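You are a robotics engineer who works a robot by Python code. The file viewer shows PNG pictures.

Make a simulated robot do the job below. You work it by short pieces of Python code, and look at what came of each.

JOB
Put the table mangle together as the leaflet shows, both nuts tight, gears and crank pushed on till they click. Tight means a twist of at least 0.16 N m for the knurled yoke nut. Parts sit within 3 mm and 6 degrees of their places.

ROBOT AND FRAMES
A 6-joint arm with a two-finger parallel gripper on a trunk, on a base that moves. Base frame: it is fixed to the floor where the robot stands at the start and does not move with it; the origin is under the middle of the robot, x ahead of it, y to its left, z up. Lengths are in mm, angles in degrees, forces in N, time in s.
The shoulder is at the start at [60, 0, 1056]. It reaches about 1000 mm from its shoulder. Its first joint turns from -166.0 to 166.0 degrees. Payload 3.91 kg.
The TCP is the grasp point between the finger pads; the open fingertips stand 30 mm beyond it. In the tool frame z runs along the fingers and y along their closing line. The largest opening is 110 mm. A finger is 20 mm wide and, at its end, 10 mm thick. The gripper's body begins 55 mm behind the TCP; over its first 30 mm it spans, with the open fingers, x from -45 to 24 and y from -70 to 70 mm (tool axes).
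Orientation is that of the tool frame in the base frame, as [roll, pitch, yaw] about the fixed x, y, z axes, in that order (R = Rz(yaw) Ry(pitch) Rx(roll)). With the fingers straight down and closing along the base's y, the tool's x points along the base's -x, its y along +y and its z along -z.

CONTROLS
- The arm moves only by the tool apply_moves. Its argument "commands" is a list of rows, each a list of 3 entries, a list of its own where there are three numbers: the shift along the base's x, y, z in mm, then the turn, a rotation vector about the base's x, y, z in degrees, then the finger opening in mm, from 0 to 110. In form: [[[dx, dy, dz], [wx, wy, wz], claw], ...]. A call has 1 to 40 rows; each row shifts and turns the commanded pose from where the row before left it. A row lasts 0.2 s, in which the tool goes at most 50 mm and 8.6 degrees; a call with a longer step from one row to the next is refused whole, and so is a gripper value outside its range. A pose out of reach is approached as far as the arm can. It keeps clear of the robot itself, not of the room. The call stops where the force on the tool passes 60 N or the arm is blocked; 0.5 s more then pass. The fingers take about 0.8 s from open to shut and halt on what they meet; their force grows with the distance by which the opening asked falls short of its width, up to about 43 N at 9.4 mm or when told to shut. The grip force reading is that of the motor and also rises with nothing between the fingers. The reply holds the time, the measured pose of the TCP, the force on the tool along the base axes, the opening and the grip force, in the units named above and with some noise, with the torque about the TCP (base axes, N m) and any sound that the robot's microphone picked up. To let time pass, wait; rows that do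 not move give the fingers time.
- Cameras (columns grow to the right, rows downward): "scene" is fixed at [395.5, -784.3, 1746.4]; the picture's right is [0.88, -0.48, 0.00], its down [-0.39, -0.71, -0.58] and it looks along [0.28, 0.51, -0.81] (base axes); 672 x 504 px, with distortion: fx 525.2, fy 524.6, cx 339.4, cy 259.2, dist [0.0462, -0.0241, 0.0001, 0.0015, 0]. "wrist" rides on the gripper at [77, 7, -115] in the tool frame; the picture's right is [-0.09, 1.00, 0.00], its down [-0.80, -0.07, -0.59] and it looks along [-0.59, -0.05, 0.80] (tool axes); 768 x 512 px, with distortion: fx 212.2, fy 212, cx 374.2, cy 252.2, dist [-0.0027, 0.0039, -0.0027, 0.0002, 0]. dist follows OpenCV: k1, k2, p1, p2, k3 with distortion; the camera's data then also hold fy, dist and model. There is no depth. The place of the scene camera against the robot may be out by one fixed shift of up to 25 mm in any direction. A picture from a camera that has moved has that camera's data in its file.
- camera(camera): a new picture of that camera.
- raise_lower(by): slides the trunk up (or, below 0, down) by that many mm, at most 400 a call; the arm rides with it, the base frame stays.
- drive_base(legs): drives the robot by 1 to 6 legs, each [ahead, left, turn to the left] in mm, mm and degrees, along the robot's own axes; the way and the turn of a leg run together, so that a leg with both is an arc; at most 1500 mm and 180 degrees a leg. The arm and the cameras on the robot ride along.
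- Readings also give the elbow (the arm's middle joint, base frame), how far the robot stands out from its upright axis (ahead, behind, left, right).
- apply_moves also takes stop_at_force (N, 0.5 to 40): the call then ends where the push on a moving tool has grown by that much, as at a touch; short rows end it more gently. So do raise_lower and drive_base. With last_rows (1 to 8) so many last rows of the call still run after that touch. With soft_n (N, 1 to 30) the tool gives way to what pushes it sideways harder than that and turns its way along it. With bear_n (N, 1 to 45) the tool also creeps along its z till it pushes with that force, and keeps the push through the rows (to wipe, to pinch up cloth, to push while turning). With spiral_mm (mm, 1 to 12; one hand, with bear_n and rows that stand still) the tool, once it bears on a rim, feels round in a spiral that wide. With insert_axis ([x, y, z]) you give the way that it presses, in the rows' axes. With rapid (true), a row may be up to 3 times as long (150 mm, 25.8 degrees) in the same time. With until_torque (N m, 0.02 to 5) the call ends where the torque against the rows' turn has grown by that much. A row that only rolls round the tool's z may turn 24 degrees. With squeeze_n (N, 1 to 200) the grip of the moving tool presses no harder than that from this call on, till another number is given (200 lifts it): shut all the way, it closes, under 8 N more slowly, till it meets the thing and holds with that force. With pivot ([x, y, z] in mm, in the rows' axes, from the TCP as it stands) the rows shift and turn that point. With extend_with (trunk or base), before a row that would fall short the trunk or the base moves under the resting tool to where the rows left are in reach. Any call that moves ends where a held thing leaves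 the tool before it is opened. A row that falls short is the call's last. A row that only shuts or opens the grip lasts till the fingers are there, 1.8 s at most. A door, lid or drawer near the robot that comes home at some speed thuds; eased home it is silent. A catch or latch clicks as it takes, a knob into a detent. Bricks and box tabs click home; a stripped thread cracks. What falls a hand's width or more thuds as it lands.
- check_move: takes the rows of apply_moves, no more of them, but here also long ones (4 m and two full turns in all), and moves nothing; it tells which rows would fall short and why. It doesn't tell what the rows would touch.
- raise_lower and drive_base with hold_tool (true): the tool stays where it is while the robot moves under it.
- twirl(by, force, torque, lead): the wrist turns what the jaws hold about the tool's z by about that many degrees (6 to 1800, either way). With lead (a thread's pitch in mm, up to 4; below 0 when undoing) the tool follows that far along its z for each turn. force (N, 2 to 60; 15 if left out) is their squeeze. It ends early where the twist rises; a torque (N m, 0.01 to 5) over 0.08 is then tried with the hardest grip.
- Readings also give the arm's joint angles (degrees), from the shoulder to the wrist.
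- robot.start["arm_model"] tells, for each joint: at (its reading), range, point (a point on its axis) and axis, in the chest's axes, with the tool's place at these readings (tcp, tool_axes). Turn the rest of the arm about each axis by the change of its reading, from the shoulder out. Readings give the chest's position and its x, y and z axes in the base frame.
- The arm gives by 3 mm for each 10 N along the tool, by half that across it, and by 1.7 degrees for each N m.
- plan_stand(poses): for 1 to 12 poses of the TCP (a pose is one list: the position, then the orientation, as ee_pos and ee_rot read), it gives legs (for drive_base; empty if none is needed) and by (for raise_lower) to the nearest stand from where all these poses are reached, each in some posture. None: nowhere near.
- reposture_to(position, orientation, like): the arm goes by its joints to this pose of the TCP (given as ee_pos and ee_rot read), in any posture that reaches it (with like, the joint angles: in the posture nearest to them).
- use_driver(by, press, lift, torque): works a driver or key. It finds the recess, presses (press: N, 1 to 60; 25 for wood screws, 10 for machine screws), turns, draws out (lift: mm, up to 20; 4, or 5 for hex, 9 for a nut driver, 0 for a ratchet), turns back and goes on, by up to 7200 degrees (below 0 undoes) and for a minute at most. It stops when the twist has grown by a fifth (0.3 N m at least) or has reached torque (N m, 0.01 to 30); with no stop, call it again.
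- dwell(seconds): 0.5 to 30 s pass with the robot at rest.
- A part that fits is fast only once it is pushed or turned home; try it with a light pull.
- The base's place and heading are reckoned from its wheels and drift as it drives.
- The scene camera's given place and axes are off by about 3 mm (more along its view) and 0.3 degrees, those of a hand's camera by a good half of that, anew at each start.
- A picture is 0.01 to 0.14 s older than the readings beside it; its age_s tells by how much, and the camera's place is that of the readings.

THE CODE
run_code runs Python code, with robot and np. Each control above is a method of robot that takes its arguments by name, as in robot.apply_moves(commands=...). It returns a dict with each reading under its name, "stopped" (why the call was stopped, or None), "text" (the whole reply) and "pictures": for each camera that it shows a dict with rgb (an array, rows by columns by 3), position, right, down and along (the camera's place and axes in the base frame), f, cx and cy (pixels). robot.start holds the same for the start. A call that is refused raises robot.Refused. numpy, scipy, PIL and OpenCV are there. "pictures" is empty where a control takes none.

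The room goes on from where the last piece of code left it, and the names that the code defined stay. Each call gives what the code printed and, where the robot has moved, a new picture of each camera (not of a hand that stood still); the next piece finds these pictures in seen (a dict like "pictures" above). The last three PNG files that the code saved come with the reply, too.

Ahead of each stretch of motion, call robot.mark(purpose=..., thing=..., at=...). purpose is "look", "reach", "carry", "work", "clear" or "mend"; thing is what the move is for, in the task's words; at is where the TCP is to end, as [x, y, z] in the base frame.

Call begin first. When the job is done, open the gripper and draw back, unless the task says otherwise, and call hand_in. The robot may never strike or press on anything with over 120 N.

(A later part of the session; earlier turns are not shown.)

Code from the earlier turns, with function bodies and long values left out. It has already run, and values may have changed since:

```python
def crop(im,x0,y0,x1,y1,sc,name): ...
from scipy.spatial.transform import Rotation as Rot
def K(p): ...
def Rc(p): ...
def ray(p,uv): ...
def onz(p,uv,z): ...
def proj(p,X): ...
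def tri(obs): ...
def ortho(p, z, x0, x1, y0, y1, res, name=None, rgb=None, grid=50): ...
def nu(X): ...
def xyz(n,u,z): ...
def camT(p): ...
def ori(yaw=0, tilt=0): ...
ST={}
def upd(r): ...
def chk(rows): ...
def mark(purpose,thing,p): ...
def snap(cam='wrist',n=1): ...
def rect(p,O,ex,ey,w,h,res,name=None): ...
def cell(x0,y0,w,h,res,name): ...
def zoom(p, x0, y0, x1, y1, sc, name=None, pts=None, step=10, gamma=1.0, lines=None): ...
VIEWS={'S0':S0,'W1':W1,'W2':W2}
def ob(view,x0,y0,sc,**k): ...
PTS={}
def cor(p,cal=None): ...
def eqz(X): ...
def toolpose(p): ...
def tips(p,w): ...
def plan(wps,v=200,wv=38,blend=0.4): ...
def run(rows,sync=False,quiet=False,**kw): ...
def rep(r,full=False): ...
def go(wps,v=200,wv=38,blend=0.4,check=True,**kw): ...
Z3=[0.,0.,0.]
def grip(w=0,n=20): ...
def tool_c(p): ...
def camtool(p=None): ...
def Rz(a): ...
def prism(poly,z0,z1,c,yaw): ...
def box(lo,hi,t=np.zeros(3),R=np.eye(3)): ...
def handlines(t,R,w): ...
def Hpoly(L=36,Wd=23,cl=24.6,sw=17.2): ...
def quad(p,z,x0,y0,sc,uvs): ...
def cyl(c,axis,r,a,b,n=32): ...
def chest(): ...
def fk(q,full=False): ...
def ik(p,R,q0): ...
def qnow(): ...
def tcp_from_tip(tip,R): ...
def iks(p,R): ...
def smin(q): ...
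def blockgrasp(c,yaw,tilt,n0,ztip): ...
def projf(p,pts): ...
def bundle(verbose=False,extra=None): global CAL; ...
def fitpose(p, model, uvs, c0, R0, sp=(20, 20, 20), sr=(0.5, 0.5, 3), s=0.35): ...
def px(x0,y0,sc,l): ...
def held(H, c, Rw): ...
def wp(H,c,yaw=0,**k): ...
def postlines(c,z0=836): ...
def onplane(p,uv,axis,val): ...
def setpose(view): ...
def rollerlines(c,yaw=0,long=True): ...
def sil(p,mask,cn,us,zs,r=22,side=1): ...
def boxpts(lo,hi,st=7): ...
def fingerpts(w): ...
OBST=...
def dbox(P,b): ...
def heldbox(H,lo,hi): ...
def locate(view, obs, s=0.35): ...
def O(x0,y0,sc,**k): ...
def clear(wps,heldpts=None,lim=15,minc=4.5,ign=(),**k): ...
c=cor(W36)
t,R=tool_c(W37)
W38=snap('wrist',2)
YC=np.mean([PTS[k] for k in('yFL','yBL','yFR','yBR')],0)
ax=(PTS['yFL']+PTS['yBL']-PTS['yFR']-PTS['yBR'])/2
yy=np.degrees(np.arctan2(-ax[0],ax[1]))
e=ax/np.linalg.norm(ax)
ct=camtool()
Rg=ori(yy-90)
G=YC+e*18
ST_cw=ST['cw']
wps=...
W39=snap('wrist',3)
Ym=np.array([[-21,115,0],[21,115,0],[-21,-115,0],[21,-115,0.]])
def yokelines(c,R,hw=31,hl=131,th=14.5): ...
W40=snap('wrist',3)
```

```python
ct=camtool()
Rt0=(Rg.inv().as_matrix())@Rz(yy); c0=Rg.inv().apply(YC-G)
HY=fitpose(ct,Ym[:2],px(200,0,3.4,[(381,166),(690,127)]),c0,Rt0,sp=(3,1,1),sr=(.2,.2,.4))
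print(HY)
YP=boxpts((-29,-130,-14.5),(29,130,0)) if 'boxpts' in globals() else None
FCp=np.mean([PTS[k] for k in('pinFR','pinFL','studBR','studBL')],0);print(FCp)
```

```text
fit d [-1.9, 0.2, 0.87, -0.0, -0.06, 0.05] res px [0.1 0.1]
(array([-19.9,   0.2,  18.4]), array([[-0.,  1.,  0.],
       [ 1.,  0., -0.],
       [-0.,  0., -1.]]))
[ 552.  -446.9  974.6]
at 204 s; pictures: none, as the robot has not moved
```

```python
YP=heldbox(HY,(-29,-130,-14.5),(29,130,0))
YT=np.array([FCp[0],FCp[1],956.5])
fy=-0.26
end=wp(HY,YT+[0,0,47],fy,v=80)
mark('carry','yoke',wp(HY,YT,fy)['p'])
wps=[dict(d=(0,0,40),v=110),wp(HY,(620,-765,900),5,v=200),wp(HY,(565,-745,1022),1,v=220),wp(HY,YT+[0,-15,64],fy,v=230),end]
clear(wps,YP,lim=30)
go(wps)
W41=snap('wrist',3);VIEWS['W41']=W41;S9=snap('scene',6)
print(ST['F'],ST['M'])
def yk(view):
    p,R=tool_c(view);return p+R@HY[0],R@HY[1]
c,R=yk(W41);print(c,Rot.from_matrix(R).as_euler('xyz',degrees=True))
fp=[PTS[k] for k in('pinFR','pinFL','studBR','studBL','baseFL','baseBL','pegFL','pegBL','pegFR','pegBR','baseFR','baseBR')]
zoom(cor(W41),200,0,560,300,3.4,'a.png',lines=yokelines(c,R,29,130),pts=fp,step=20,gamma=.8)
zoom(cor(S9),250,170,420,320,7,'b.png',lines=yokelines(c,R,29,130),pts=fp,gamma=.7)
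```

```text
18 rows; {'fing-table': (4.3, 0), 'fing-studR': (29.5, 12), 'held-table': (1.3, 0), 'held-pinR': (21.5, 17), 'held-studR': (7.0, 17), 'held-pinL': (21.5, 17), 'held-studL': (7.0, 17)}
q min [-14.  21.   0.  53.  -0.  67.  63.] max [ 21.  59.   0.  84.   0.  80. 105.] smin 0.41
Traceback (most recent call last):
  File "code92", line 7, in <module>
    clear(wps,YP,lim=30)
    ~~~~~^^^^^^^^^^^^^^^
  File "code84", line 21, in clear
    if bad: raise RuntimeError('too near %s'%bad)
            ^^^^^^^^^^^^^^^^^^^^^^^^^^^^^^^^^^^^^
RuntimeError: too near [('fing', 'table')]
at 204 s; pictures: none, as the robot has not moved
```

```python
clear(wps,YP,lim=30,ign=('fing-table',))
go(wps)
W41=snap('wrist',3);VIEWS['W41']=W41;S9=snap('scene',6)
print(ST['F'],ST['M'])
def yk(view):
    p,R=tool_c(view);return p+R@HY[0],R@HY[1]
c,R=yk(W41);print(c,Rot.from_matrix(R).as_euler('xyz',degrees=True))
fp=[PTS[k] for k in('pinFR','pinFL','studBR','studBL','baseFL','baseBL','pegFL','pegBL','pegFR','pegBR','baseFR','baseBR')]
zoom(cor(W41),200,0,560,300,3.4,'a.png',lines=yokelines(c,R,29,130),pts=fp,step=20,gamma=.8)
zoom(cor(S9),250,170,420,320,7,'b.png',lines=yokelines(c,R,29,130),pts=fp,gamma=.7)
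```

```text
18 rows; {'fing-table': (4.3, 0), 'fing-studR': (29.5, 12), 'held-table': (1.3, 0), 'held-pinR': (21.5, 17), 'held-studR': (7.0, 17), 'held-pinL': (21.5, 17), 'held-studL': (7.0, 17)}
q min [-14.  21.   0.  53.  -0.  67.  63.] max [ 21.  59.   0.  84.   0.  80. 105.] smin 0.41
t208.7 p [ 553.3 -426.5 1020.6] rpy [ -0.2   0.  -90.6] F [-0.2 -0.2 -6.2] M [0.12, -0.01, -0.03] w 57.8 g 42.9 stop None
    meas-cmd [ 1.4  0.4 -1.4] [-0.1  0.2 -0.4]
[-0.2 -0.2 -6.2] [ 0.1 -0.  -0. ]
[ 553.8 -447.2 1002.3] [ 0.1  0.2 -0.7]
at 209 s; pictures: scene, wrist, a.png, b.png
```

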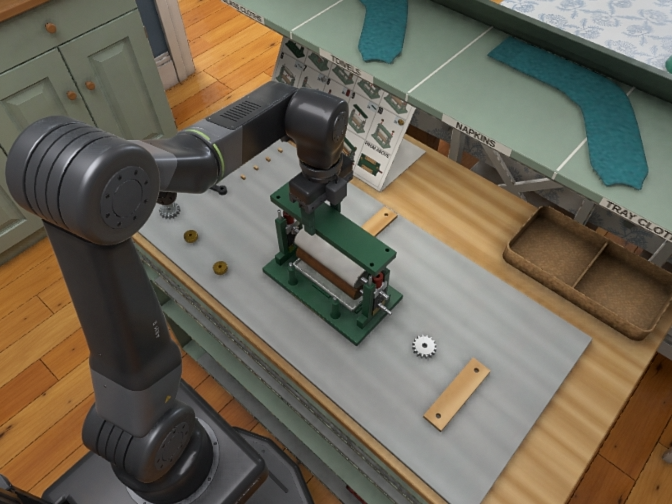

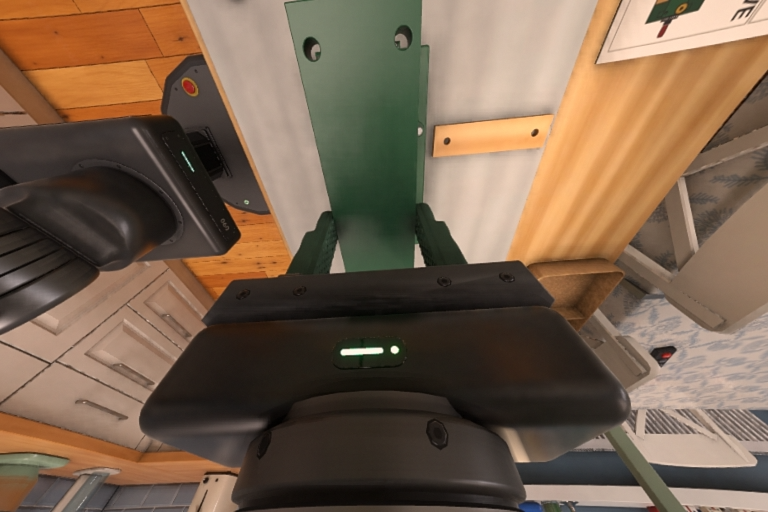

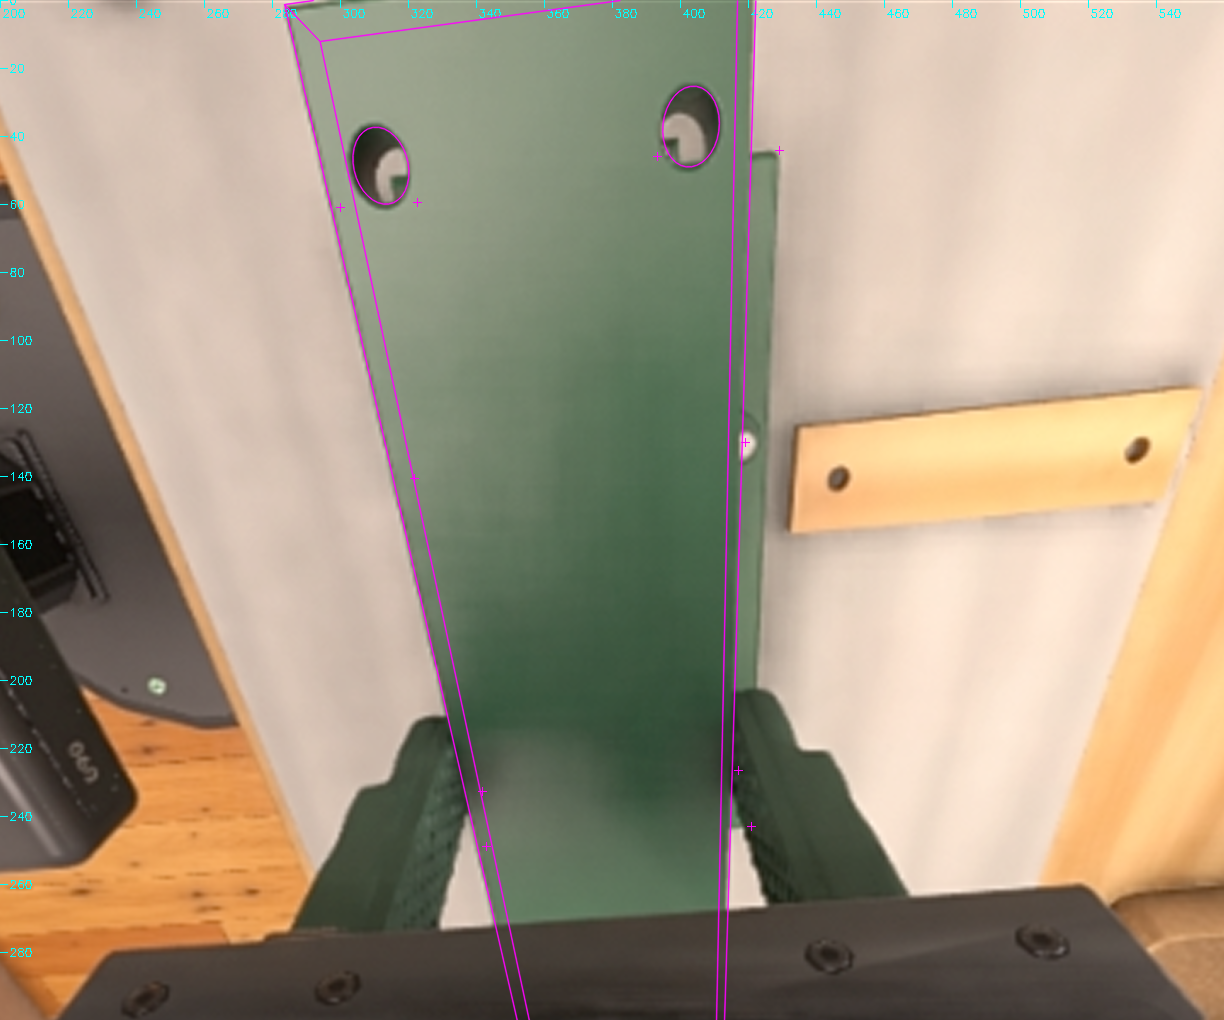

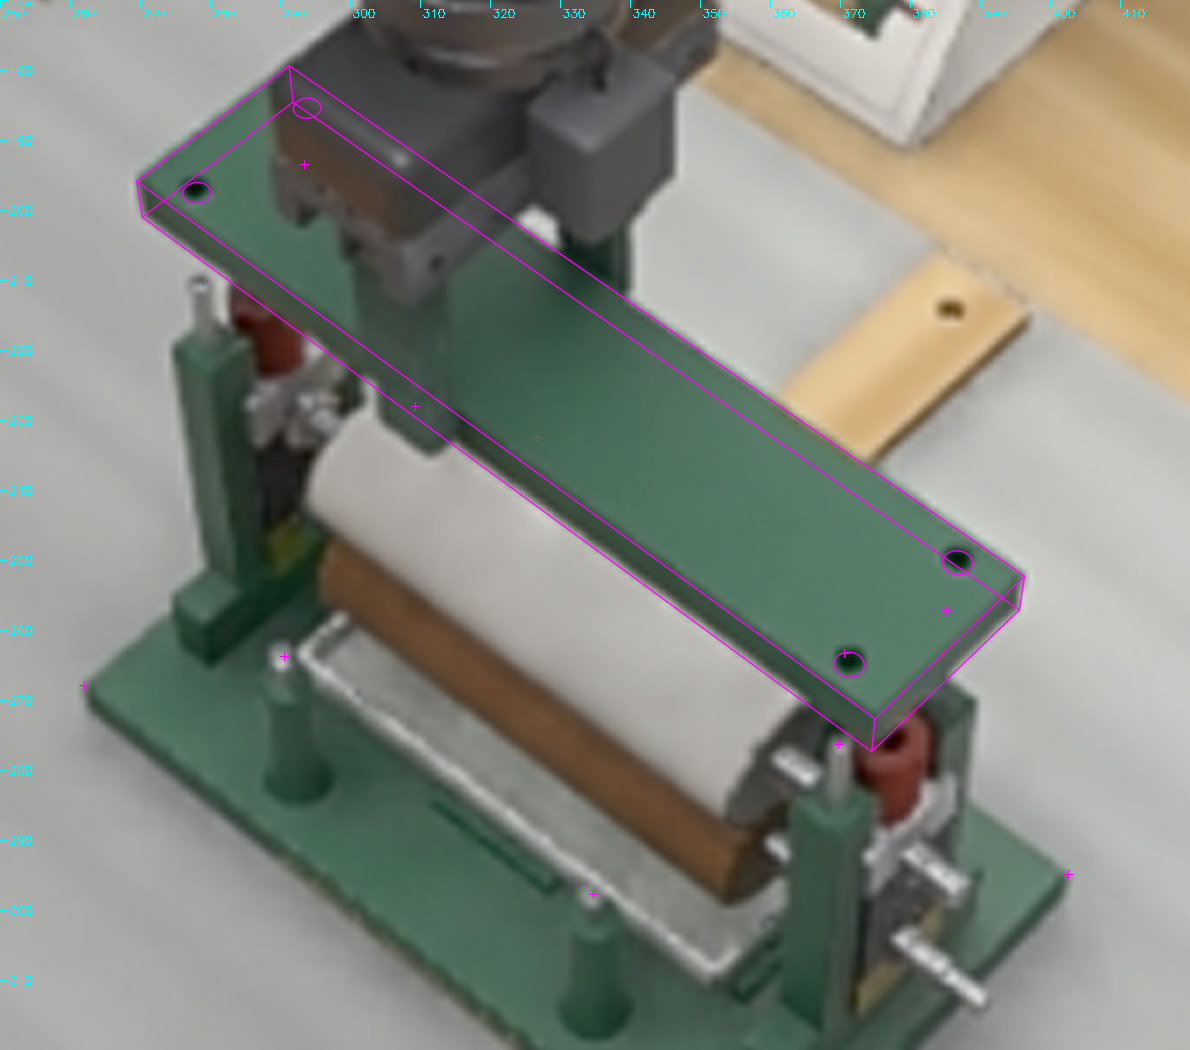

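```python
locate(W41,O(200,0,3.4,baseBL=(777,152),pegBL=(745,444),b1F=(838.5,478.5),b1B=(1137,449.5)))
c,R=yk(W41);print(c,Rot.from_matrix(R).as_euler('xyz',degrees=True))
for m,k in zip(Ym,('pinFL','studBL','pinFR','studBR')): print(k,np.round(c+R@(m+[0,0,-14.5])-PTS[k],2))
pl=[np.array(x) for x in postlines()] if False else []
for k in('pinFL','studBL'):
    pl+=box((-8,-8,-5),(8,8,0),np.r_[PTS[k][:2],940],Rz(fy))+cyl(PTS[k],(0,0,1),3,-10,0)
zoom(cor(W41),290,10,440,90,8,'a.png',lines=yokelines(c,R,29,130)+pl,pts=fp,step=20,gamma=.8)
```

```text
dv [0.06, 0.25, -0.04, 0.06, 0.13, -0.02] res [0.3 0.5 0.5 0.2]
[ 554.2 -446.8 1002.1] [ 0.1  0.1 -0.6]
pinFL [ 2.2  0.3 20.4]
studBL [3.2 0.2 6.2]
pinFR [ 1.6  0.  20. ]
studBR [ 1.8 -0.3  5.5]
at 209 s; pictures: a.png
```

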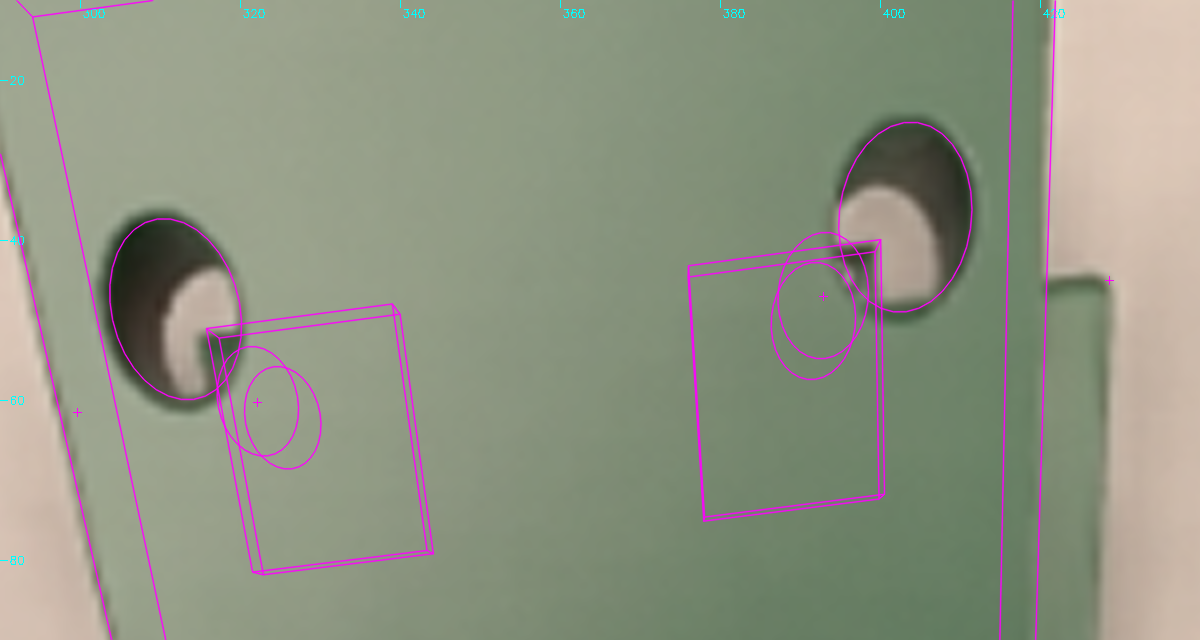

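```python
go([dict(d=(-1.8,0,-3),R=Rot.from_euler('z',0.25,degrees=True)*ST['cR'])],v=15,blend=.2)
W42=snap('wrist',3);VIEWS['W42']=W42
c,R=yk(W42);print(c,Rot.from_matrix(R).as_euler('xyz',degrees=True))
zoom(cor(W42),200,0,560,300,3.4,'a.png',pts=fp+[PTS['b1F'],PTS['b1B']],step=20,gamma=.8)
zoom(cor(W42),290,10,440,90,8,'b.png',lines=pl,pts=fp,step=20,gamma=.8)
```

```text
t209.6 p [ 551.8 -425.6 1019.4] rpy [  0.   -0.1 -90.1] F [ 0.3 -0.1 -6.3] M [0.12, -0.04, 0.0] w 57.8 g 42.7 stop None
    meas-cmd [1.7 1.4 0.4] [-0.2 -0.  -0.1]
[ 551.4 -445.5 1000.5] [-0.1 -0.1 -0.1]
at 210 s; pictures: scene, wrist, a.png, b.png
```

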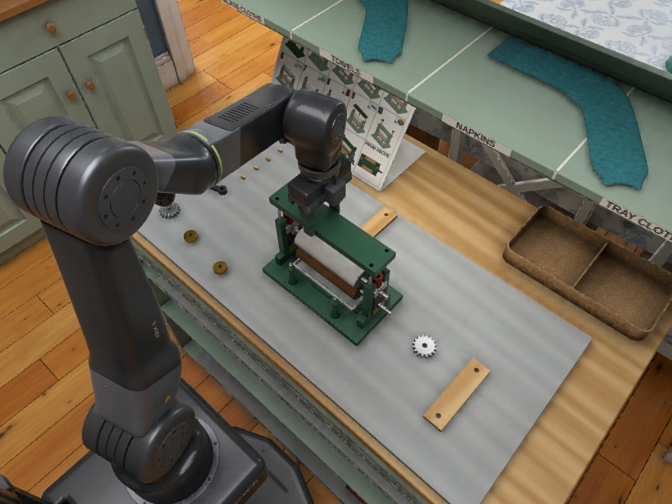

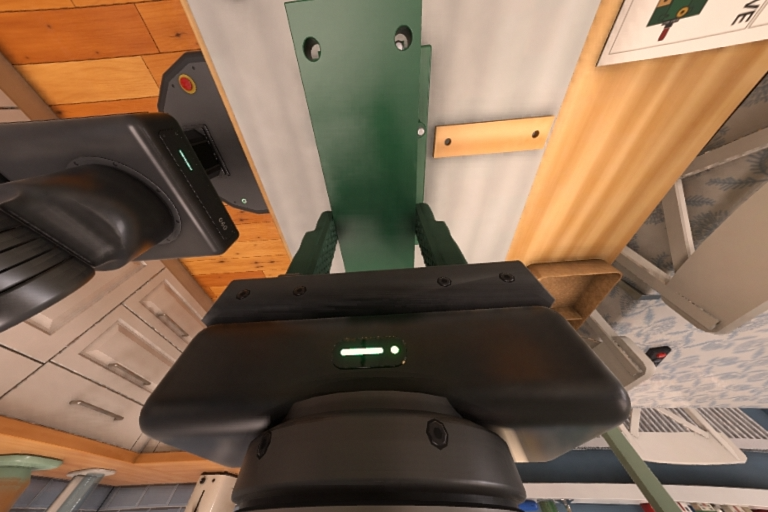

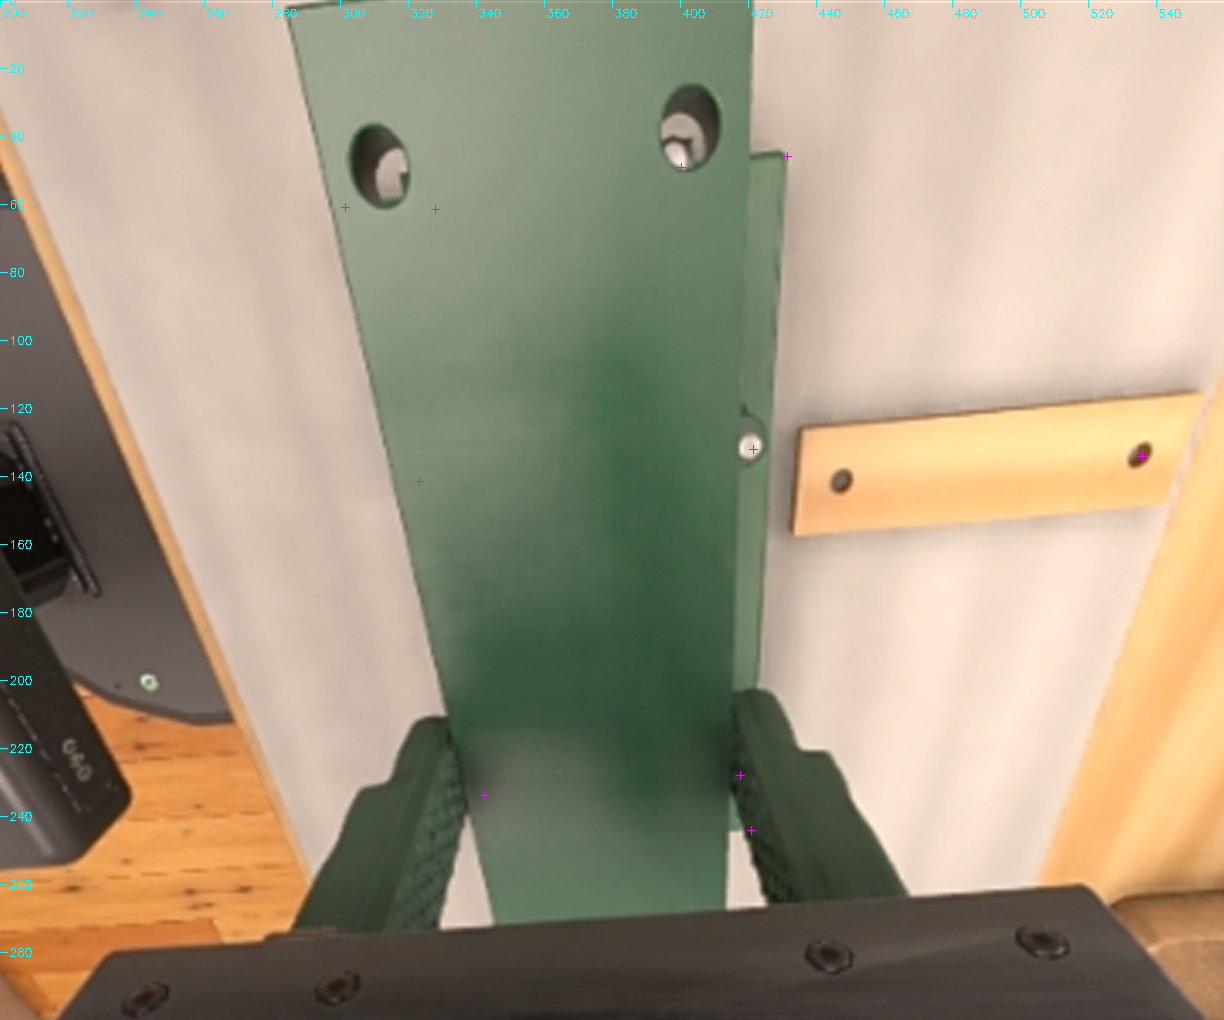

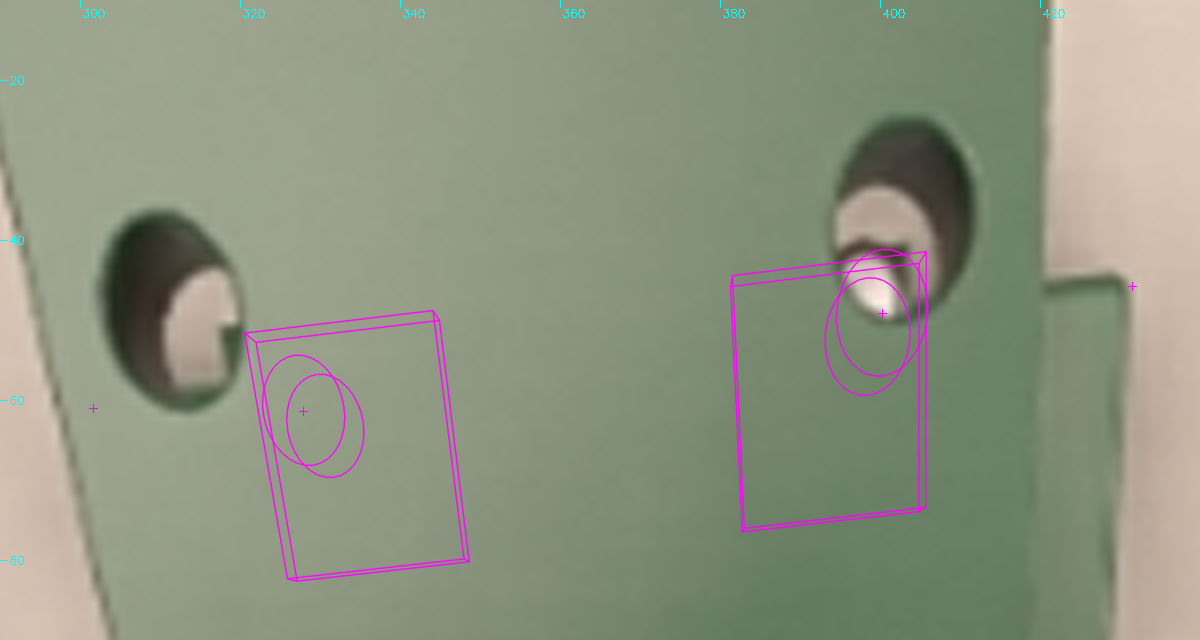

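```python
PTS['poFL']=np.r_[PTS['pinFL'][:2]+[-8.3,8],940.5];PTS['poBL']=np.r_[PTS['studBL'][:2]+[7.7,7.7],940.5]
locate(W42,dict(**O(200,0,3.4,baseBL=(784,152),pegBL=(750,446),b1F=(841.5,480.5),b1B=(1140,454.5)),**O(290,10,8,poFL=(222,327),poBL=(908,246))))
c,R=yk(W42);print(c,Rot.from_matrix(R).as_euler('xyz',degrees=True))
for m,k in zip(Ym,('pinFL','studBL','pinFR','studBR')): print(k,np.round(c+R@(m+[0,0,-14.5])-PTS[k],2))
```

```text
dv [1.02, -0.32, -0.4, -0.06, 0.02, 0.04] res [0.3 0.4 0.4 0.2 0.3 0.2]
[ 552.4 -446.  1000.2] [-0.2 -0.2 -0.2]
pinFL [-0.4  1.  17.8]
studBL [0.6 1.1 3.8]
pinFR [ 0.8  0.7 18.5]
studBR [0.9 0.6 4.2]
at 210 s; pictures: none, as the robot has not moved
```

```python
go([dict(d=(-0.4,-0.6,-3),v=15),dict(d=(0,0,-46),v=25)],blend=.2,stop_at_force=10)
W43=snap('wrist',3);VIEWS['W43']=W43;S10=snap('scene',6)
c,R=yk(W43);print(c,Rot.from_matrix(R).as_euler('xyz',degrees=True))
zoom(cor(W43),200,0,560,300,3.4,'a.png',pts=fp+[PTS['b1F'],PTS['b1B']],step=20,gamma=.8)
zoom(cor(S10),250,170,420,320,7,'b.png',lines=yokelines(c,R,29,130),gamma=.7)
```

```text
t212.5 p [ 551.5 -427.1  980.6] rpy [  0.    0.  -90.1] F [ 1.  -0.9 -3.3] M [0.13, -0.05, 0.0] w 57.8 g 43.1 stop stopped in row 12: the force on the tool changed by as much as was asked; the commanded pose now lies on the row's line, as far along as the tool got
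    stopped in row 12: the force on the tool changed by as much as was asked; the commanded pose now lies on the row's line, as far along as the tool got
    meas-cmd [ 1.8  0.5 10.6] [-0.1 -0.  -0.1]
[ 552.4 -447.   961.2] [-0.  -0.1 -0.1]
at 212 s; pictures: scene, wrist, a.png, b.png
```

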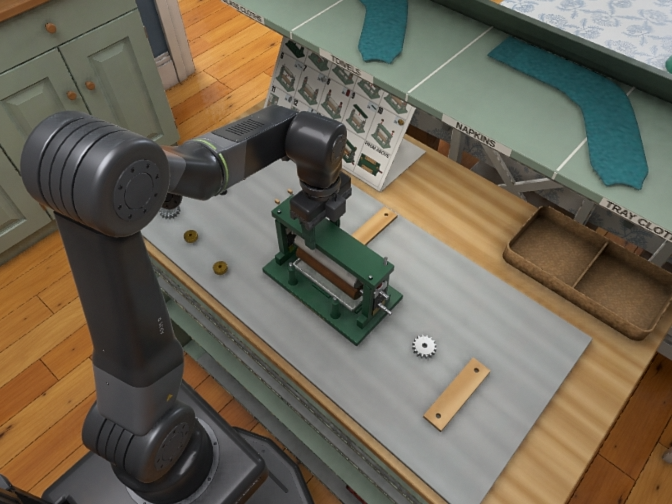

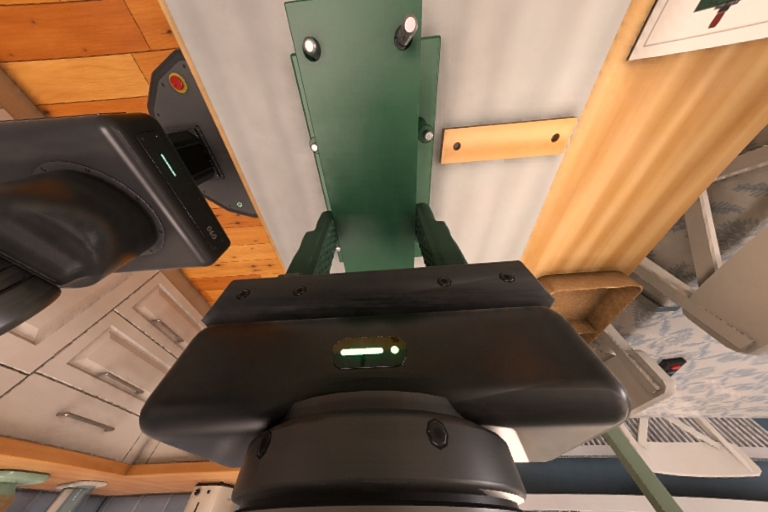

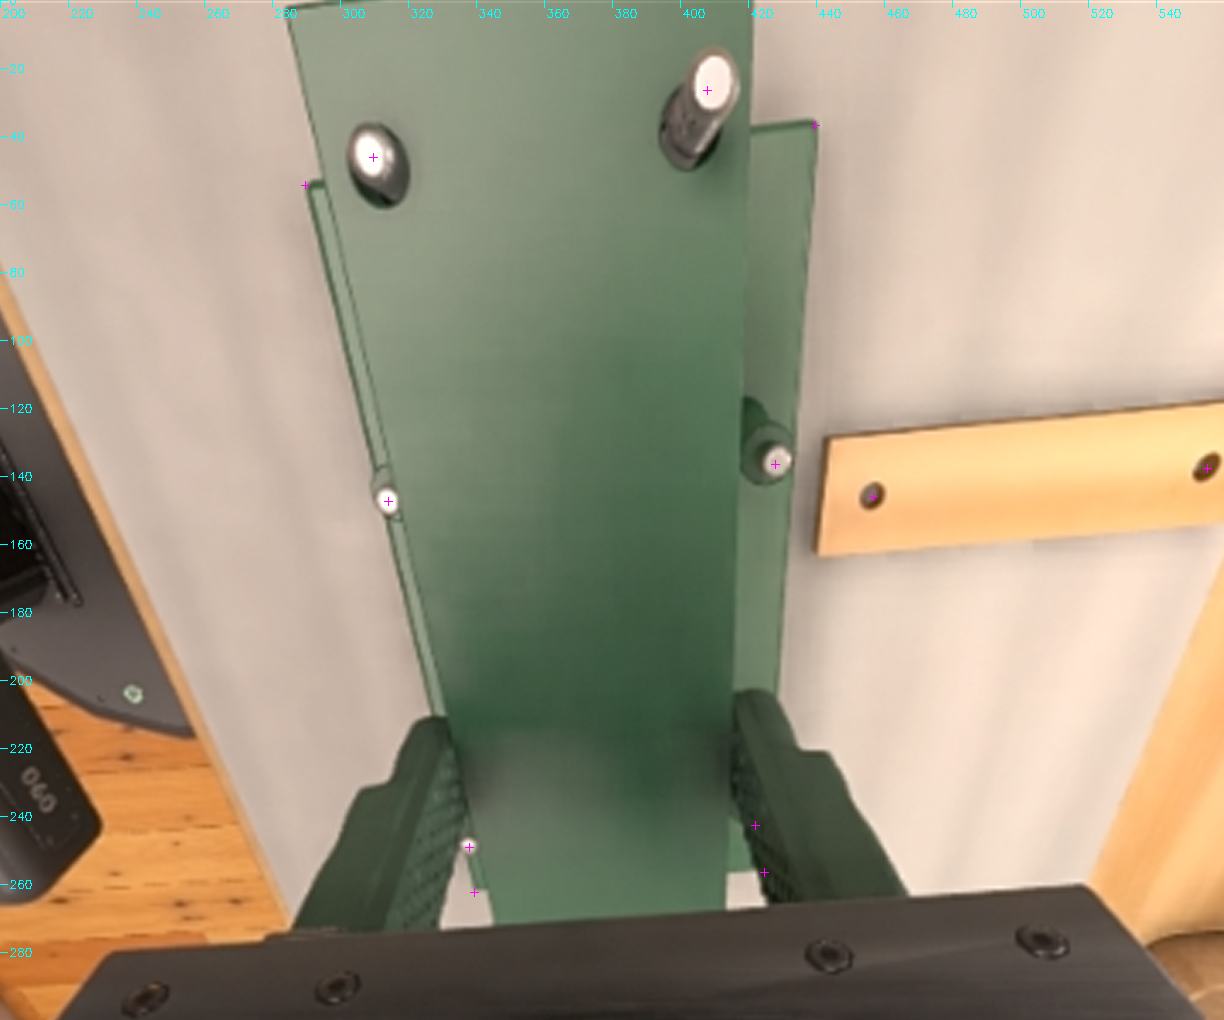

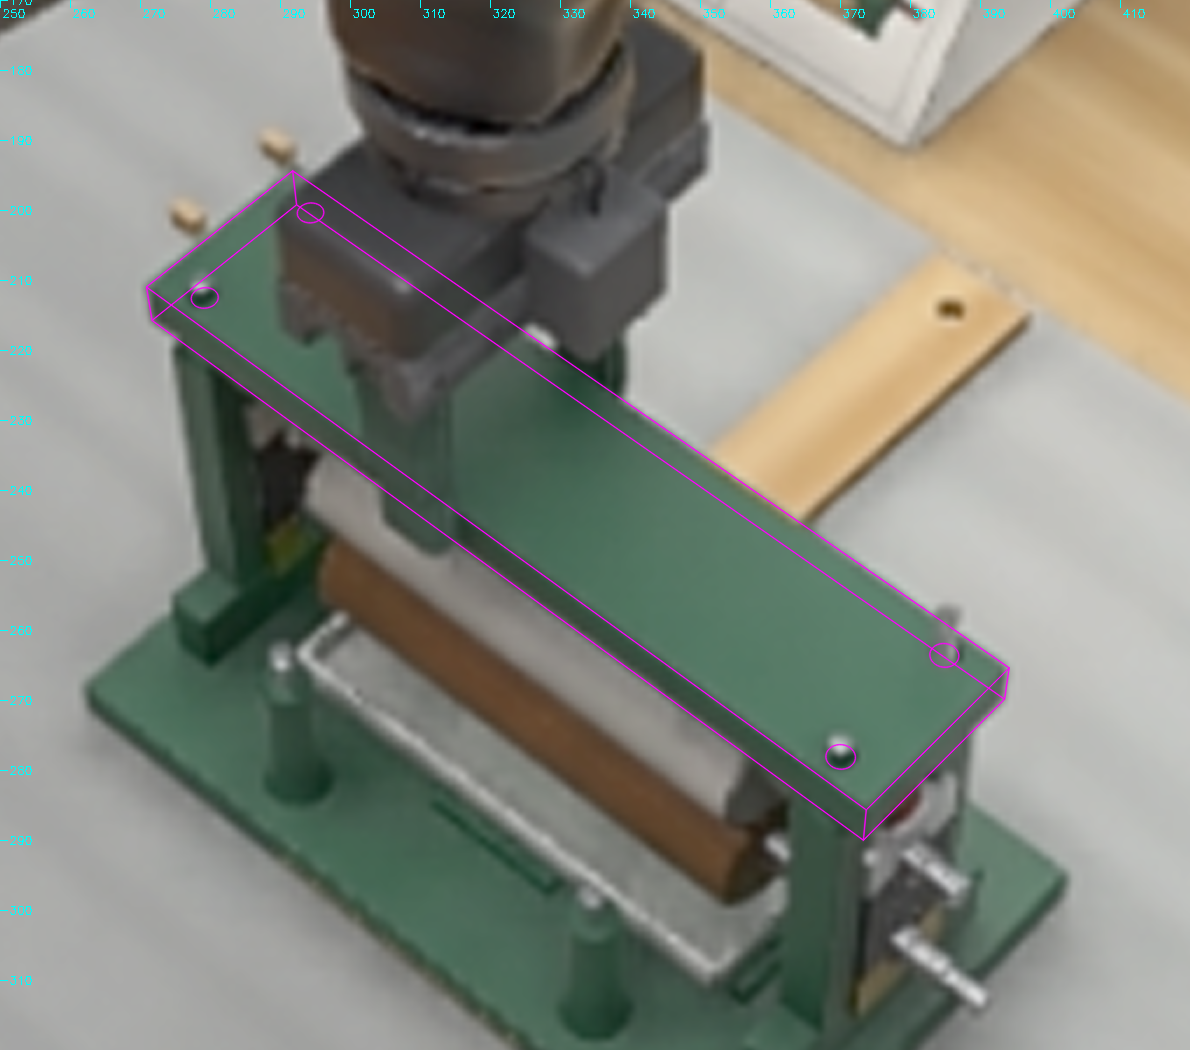

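```python
sb=PTS['studBR']
ticks=[sb+[0,4.5,-z] for z in range(0,42,5)]
zoom(cor(W38),25,255,115,315,13,'a.png',pts=ticks,gamma=1.3)
# find nut views
for k in ('nut1','nut2'):
    o=[]
    for v,p in list(VIEWS.items())+[('W38',W38)]:
        if v[0]!='W': continue
        q=cor(p);uv=projf(q,[PTS[k]])[0];d=PTS[k]-q['position']
        if 25<uv[0]<740 and 20<uv[1]<300 and d@q['along']>0: o.append((round(float(d@q['along'])),v,np.round(uv).tolist()))
    print(k,sorted(o)[:6])
```

```text
nut1 [(189, 'W5', [490.0, 285.0]), (195, 'W28', [629.0, 196.0]), (222, 'W4', [474.0, 259.0]), (294, 'W3', [451.0, 224.0]), (373, 'W1', [386.0, 167.0]), (451, 'W9', [509.0, 260.0])]
nut2 [(120, 'W5', [572.0, 138.0]), (153, 'W4', [532.0, 132.0]), (224, 'W3', [484.0, 127.0]), (370, 'W29', [461.0, 297.0]), (371, 'W1', [320.0, 165.0]), (390, 'W9', [499.0, 217.0])]
at 212 s; pictures: a.png
```

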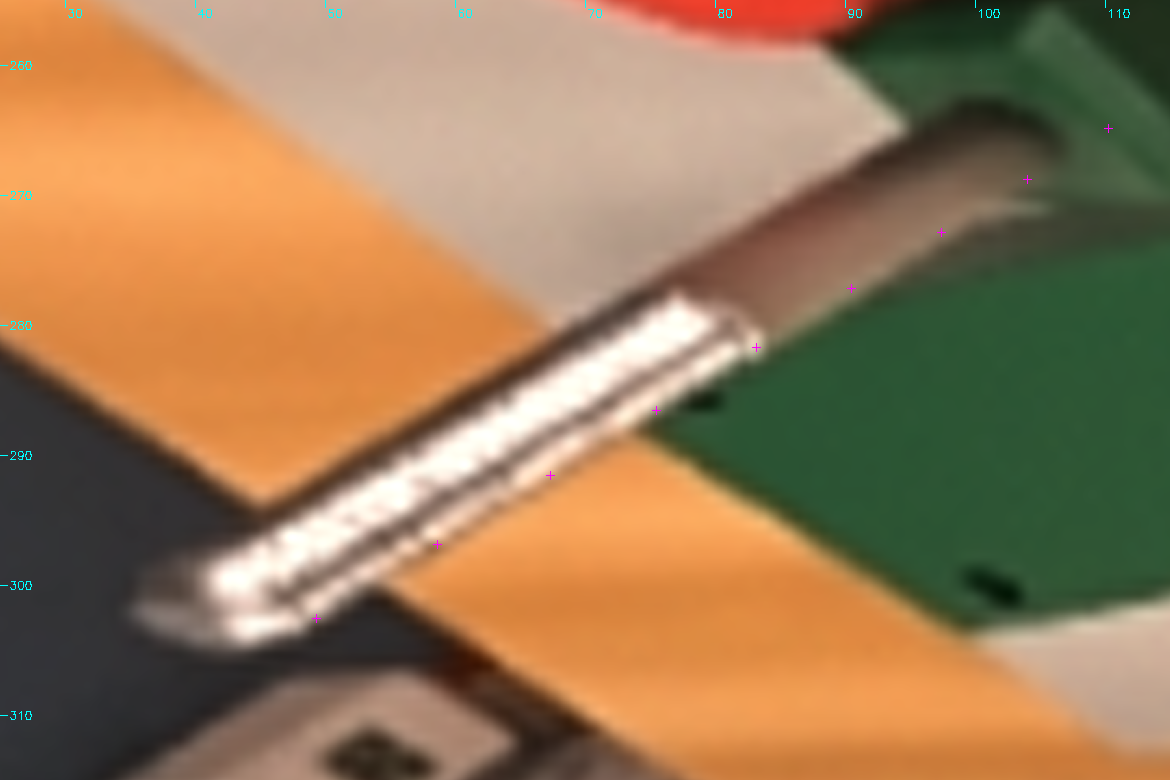

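```python
for k in ('studBR','studBL'):
    o=[]
    for v,p in list(VIEWS.items())+[('W38',W38)]:
        if v[0]!='W': continue
        q=cor(p);uv=projf(q,[PTS[k],PTS[k]-[0,0,20]]);d=PTS[k]-q['position']
        if 5<uv[0,0]<760 and 5<uv[0,1]<500 and d@q['along']>0: o.append((round(float(np.linalg.norm(uv[0]-uv[1]))),v,np.round(uv[0]).tolist()))
    print(k,sorted(o)[::-1][:8])
q=cor(VIEWS['W5'])
zoom(q,520,90,620,185,10,'a.png',lines=cyl(PTS['nut2'],(0,0,1),17,-15,0)+cyl(PTS['nut2'],(0,0,1),4,0,0),gamma=.8)
```

```text
studBR [(51, 'W23', [580.0, 481.0]), (40, 'W38', [43.0, 303.0]), (40, 'W16', [47.0, 376.0]), (38, 'W22', [546.0, 408.0]), (33, 'W37', [73.0, 282.0]), (28, 'W26', [244.0, 406.0]), (24, 'W31', [116.0, 281.0]), (24, 'W15', [117.0, 275.0])]
studBL [(44, 'W35', [739.0, 244.0]), (44, 'W20', [359.0, 490.0]), (34, 'W19', [362.0, 439.0]), (32, 'W33', [694.0, 243.0]), (32, 'W16', [383.0, 360.0]), (29, 'W12', [684.0, 236.0]), (25, 'W24', [656.0, 219.0]), (24, 'W29', [365.0, 391.0])]
at 212 s; pictures: a.png
```

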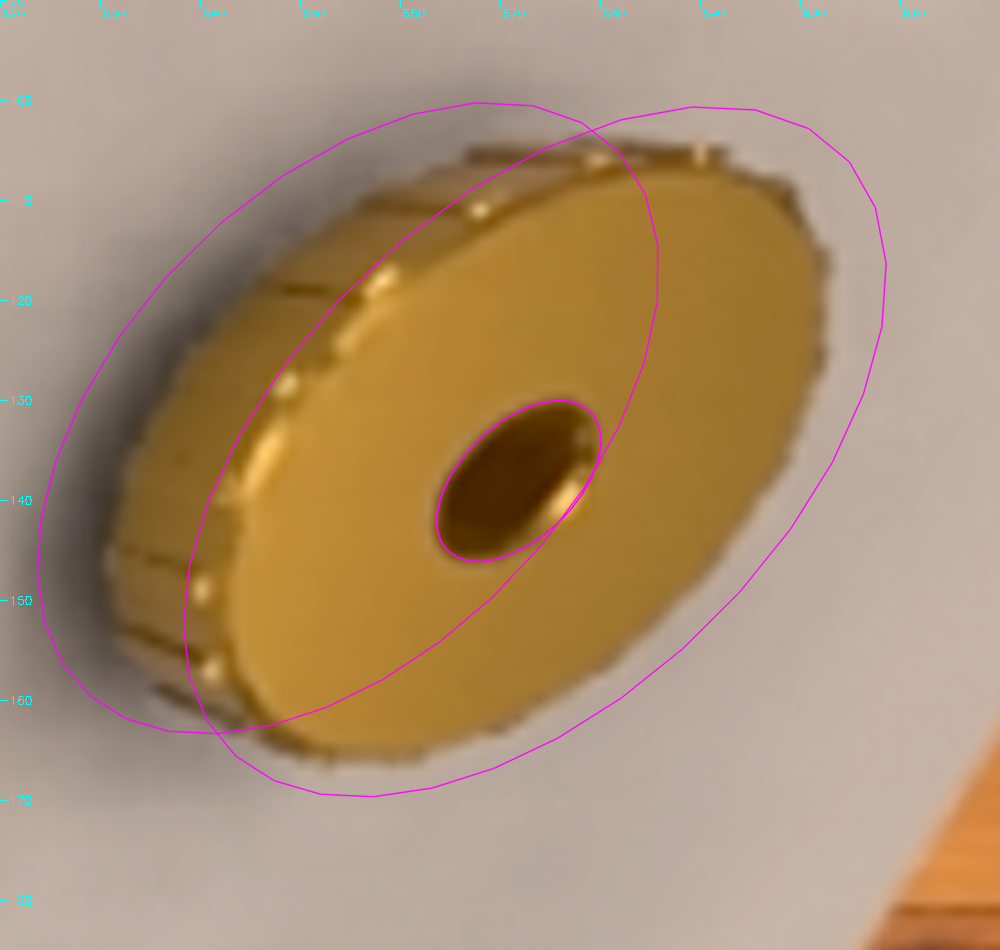

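```python
sb=PTS['studBL']
zoom(cor(VIEWS['W35']),665,205,755,260,14,'a.png',pts=[sb+[0,-4.5,-z] for z in range(0,42,5)],gamma=1.2)
zoom(cor(VIEWS['W33']),635,210,705,255,16,'b.png',pts=[sb+[0,-4.5,-z] for z in range(0,42,5)],gamma=1.2)
zoom(cor(VIEWS['W37']),60,250,130,295,16,'c.png',pts=[PTS['studBR']+[0,4.5,-z] for z in range(0,42,5)],gamma=1.5)
```

```text
at 212 s; pictures: a.png, b.png, c.png
```

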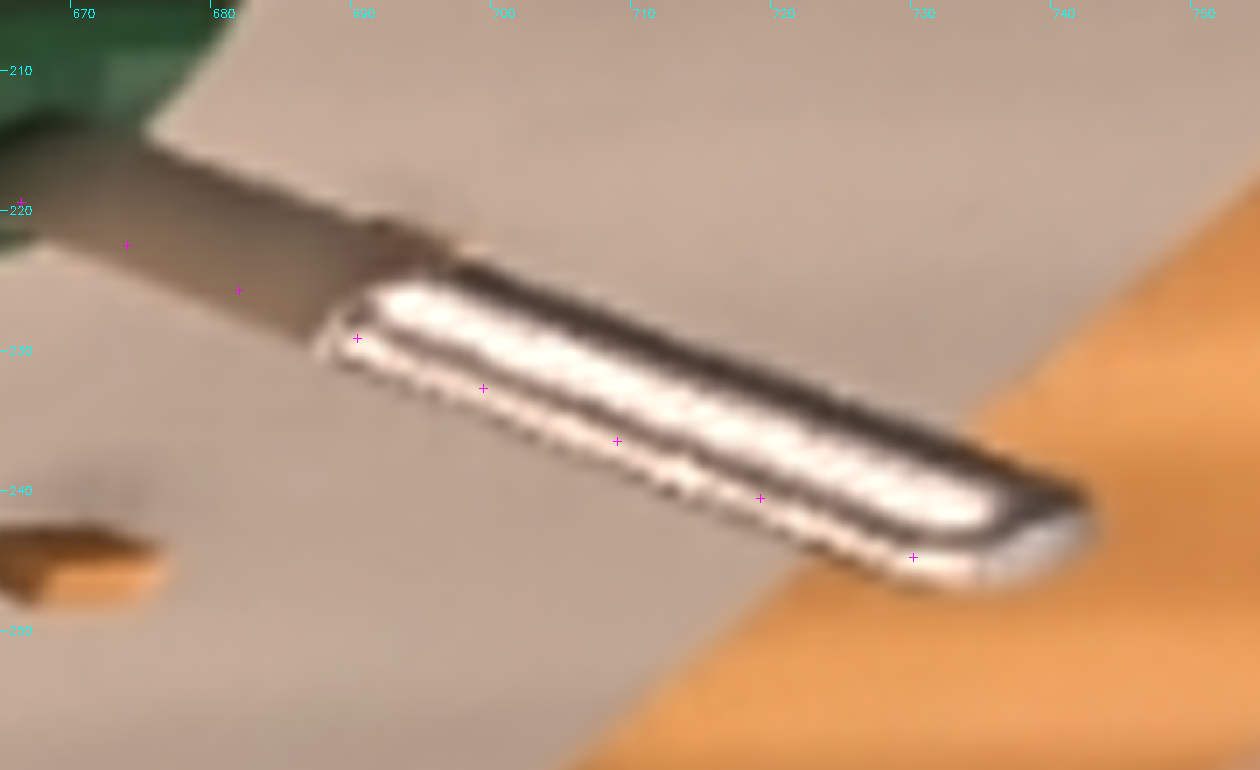

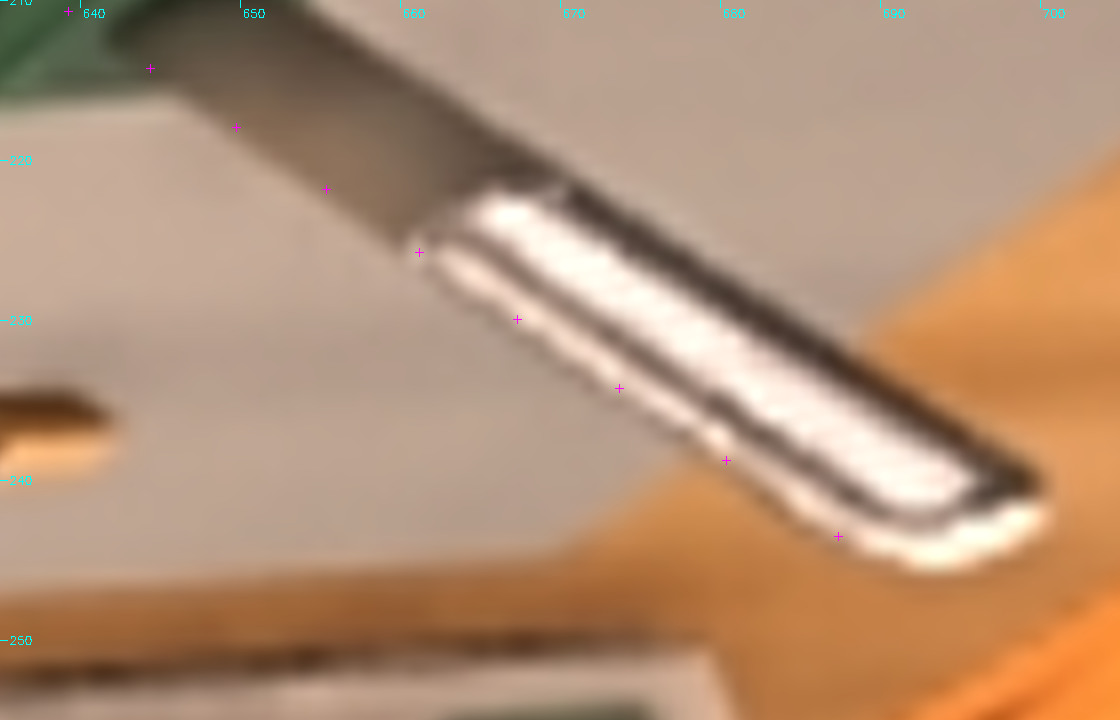

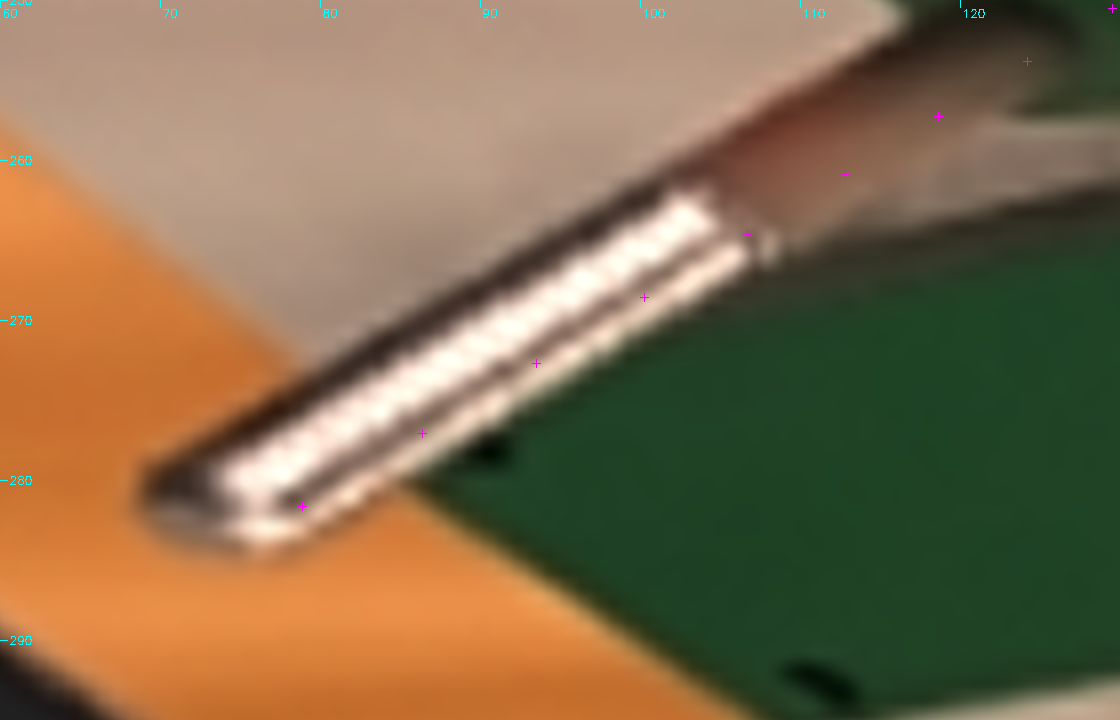

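```python
OBST['yoke']=np.array([[523,-577,945],[581,-317,960.5]])
mark('clear','yoke',(551.5,-427,1028))
run([[Z3,Z3,72.]])
N2=np.r_[PTS['nut2'][:2],825.]
mark('reach','knurled yoke nut',N2)
wps=[dict(p=(551.5,-427,1030),v=150),dict(p=(440,-275,1005),R=ori(-45),w=56,v=220,wv=42),dict(p=N2+[0,0,60],R=ori(-5),v=200,wv=42),dict(p=N2+[0,0,26],R=ori(0),v=100,w=48)]
clear(wps,lim=30,ign=('fing-yoke',))
go(wps)
W44=snap('wrist',3);VIEWS['W44']=W44
def nutlines(c,R=np.eye(3)): return cyl(c,R[:,2],15,-14.5,0)+cyl(c,R[:,2],4,0,0)[:1]
zoom(cor(W44),290,130,470,280,6.5,'a.png',lines=nutlines(PTS['nut2']),gamma=.8)
```

```text
t213.2 p [ 548.9 -428.4  978.5] rpy [  0.   -0.1 -90.1] F [-0.  -0.4  0. ] M [-0.01, -0.02, 0.0] w 72.2 g 0.0 stop None
    mean force: [0.41, 0.74, -0.79]
    meas-cmd [-2.6 -1.3 -2.1] [-0.1  0.  -0. ]
16 rows; {'fing-table': (28.0, 15), 'fing-pinL': (17.9, 5), 'fing-studL': (27.7, 4), 'fing-yoke': (5.6, 0)}
q min [-45.  16.   0.  85.  -0.  44.  45.] max [-14.  31.   0. 105.  -0.  74. 104.] smin 0.39
t217.5 p [ 422.1 -240.   850.5] rpy [-0.2  0.   0.1] F [-0.  -0.4  0.3] M [-0.0, 0.02, 0.0] w 48.8 g 0.0 stop None
    meas-cmd [ 0.5  0.7 -0.5] [-0.2 -0.   0.1]
at 218 s; pictures: scene, wrist, a.png
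```

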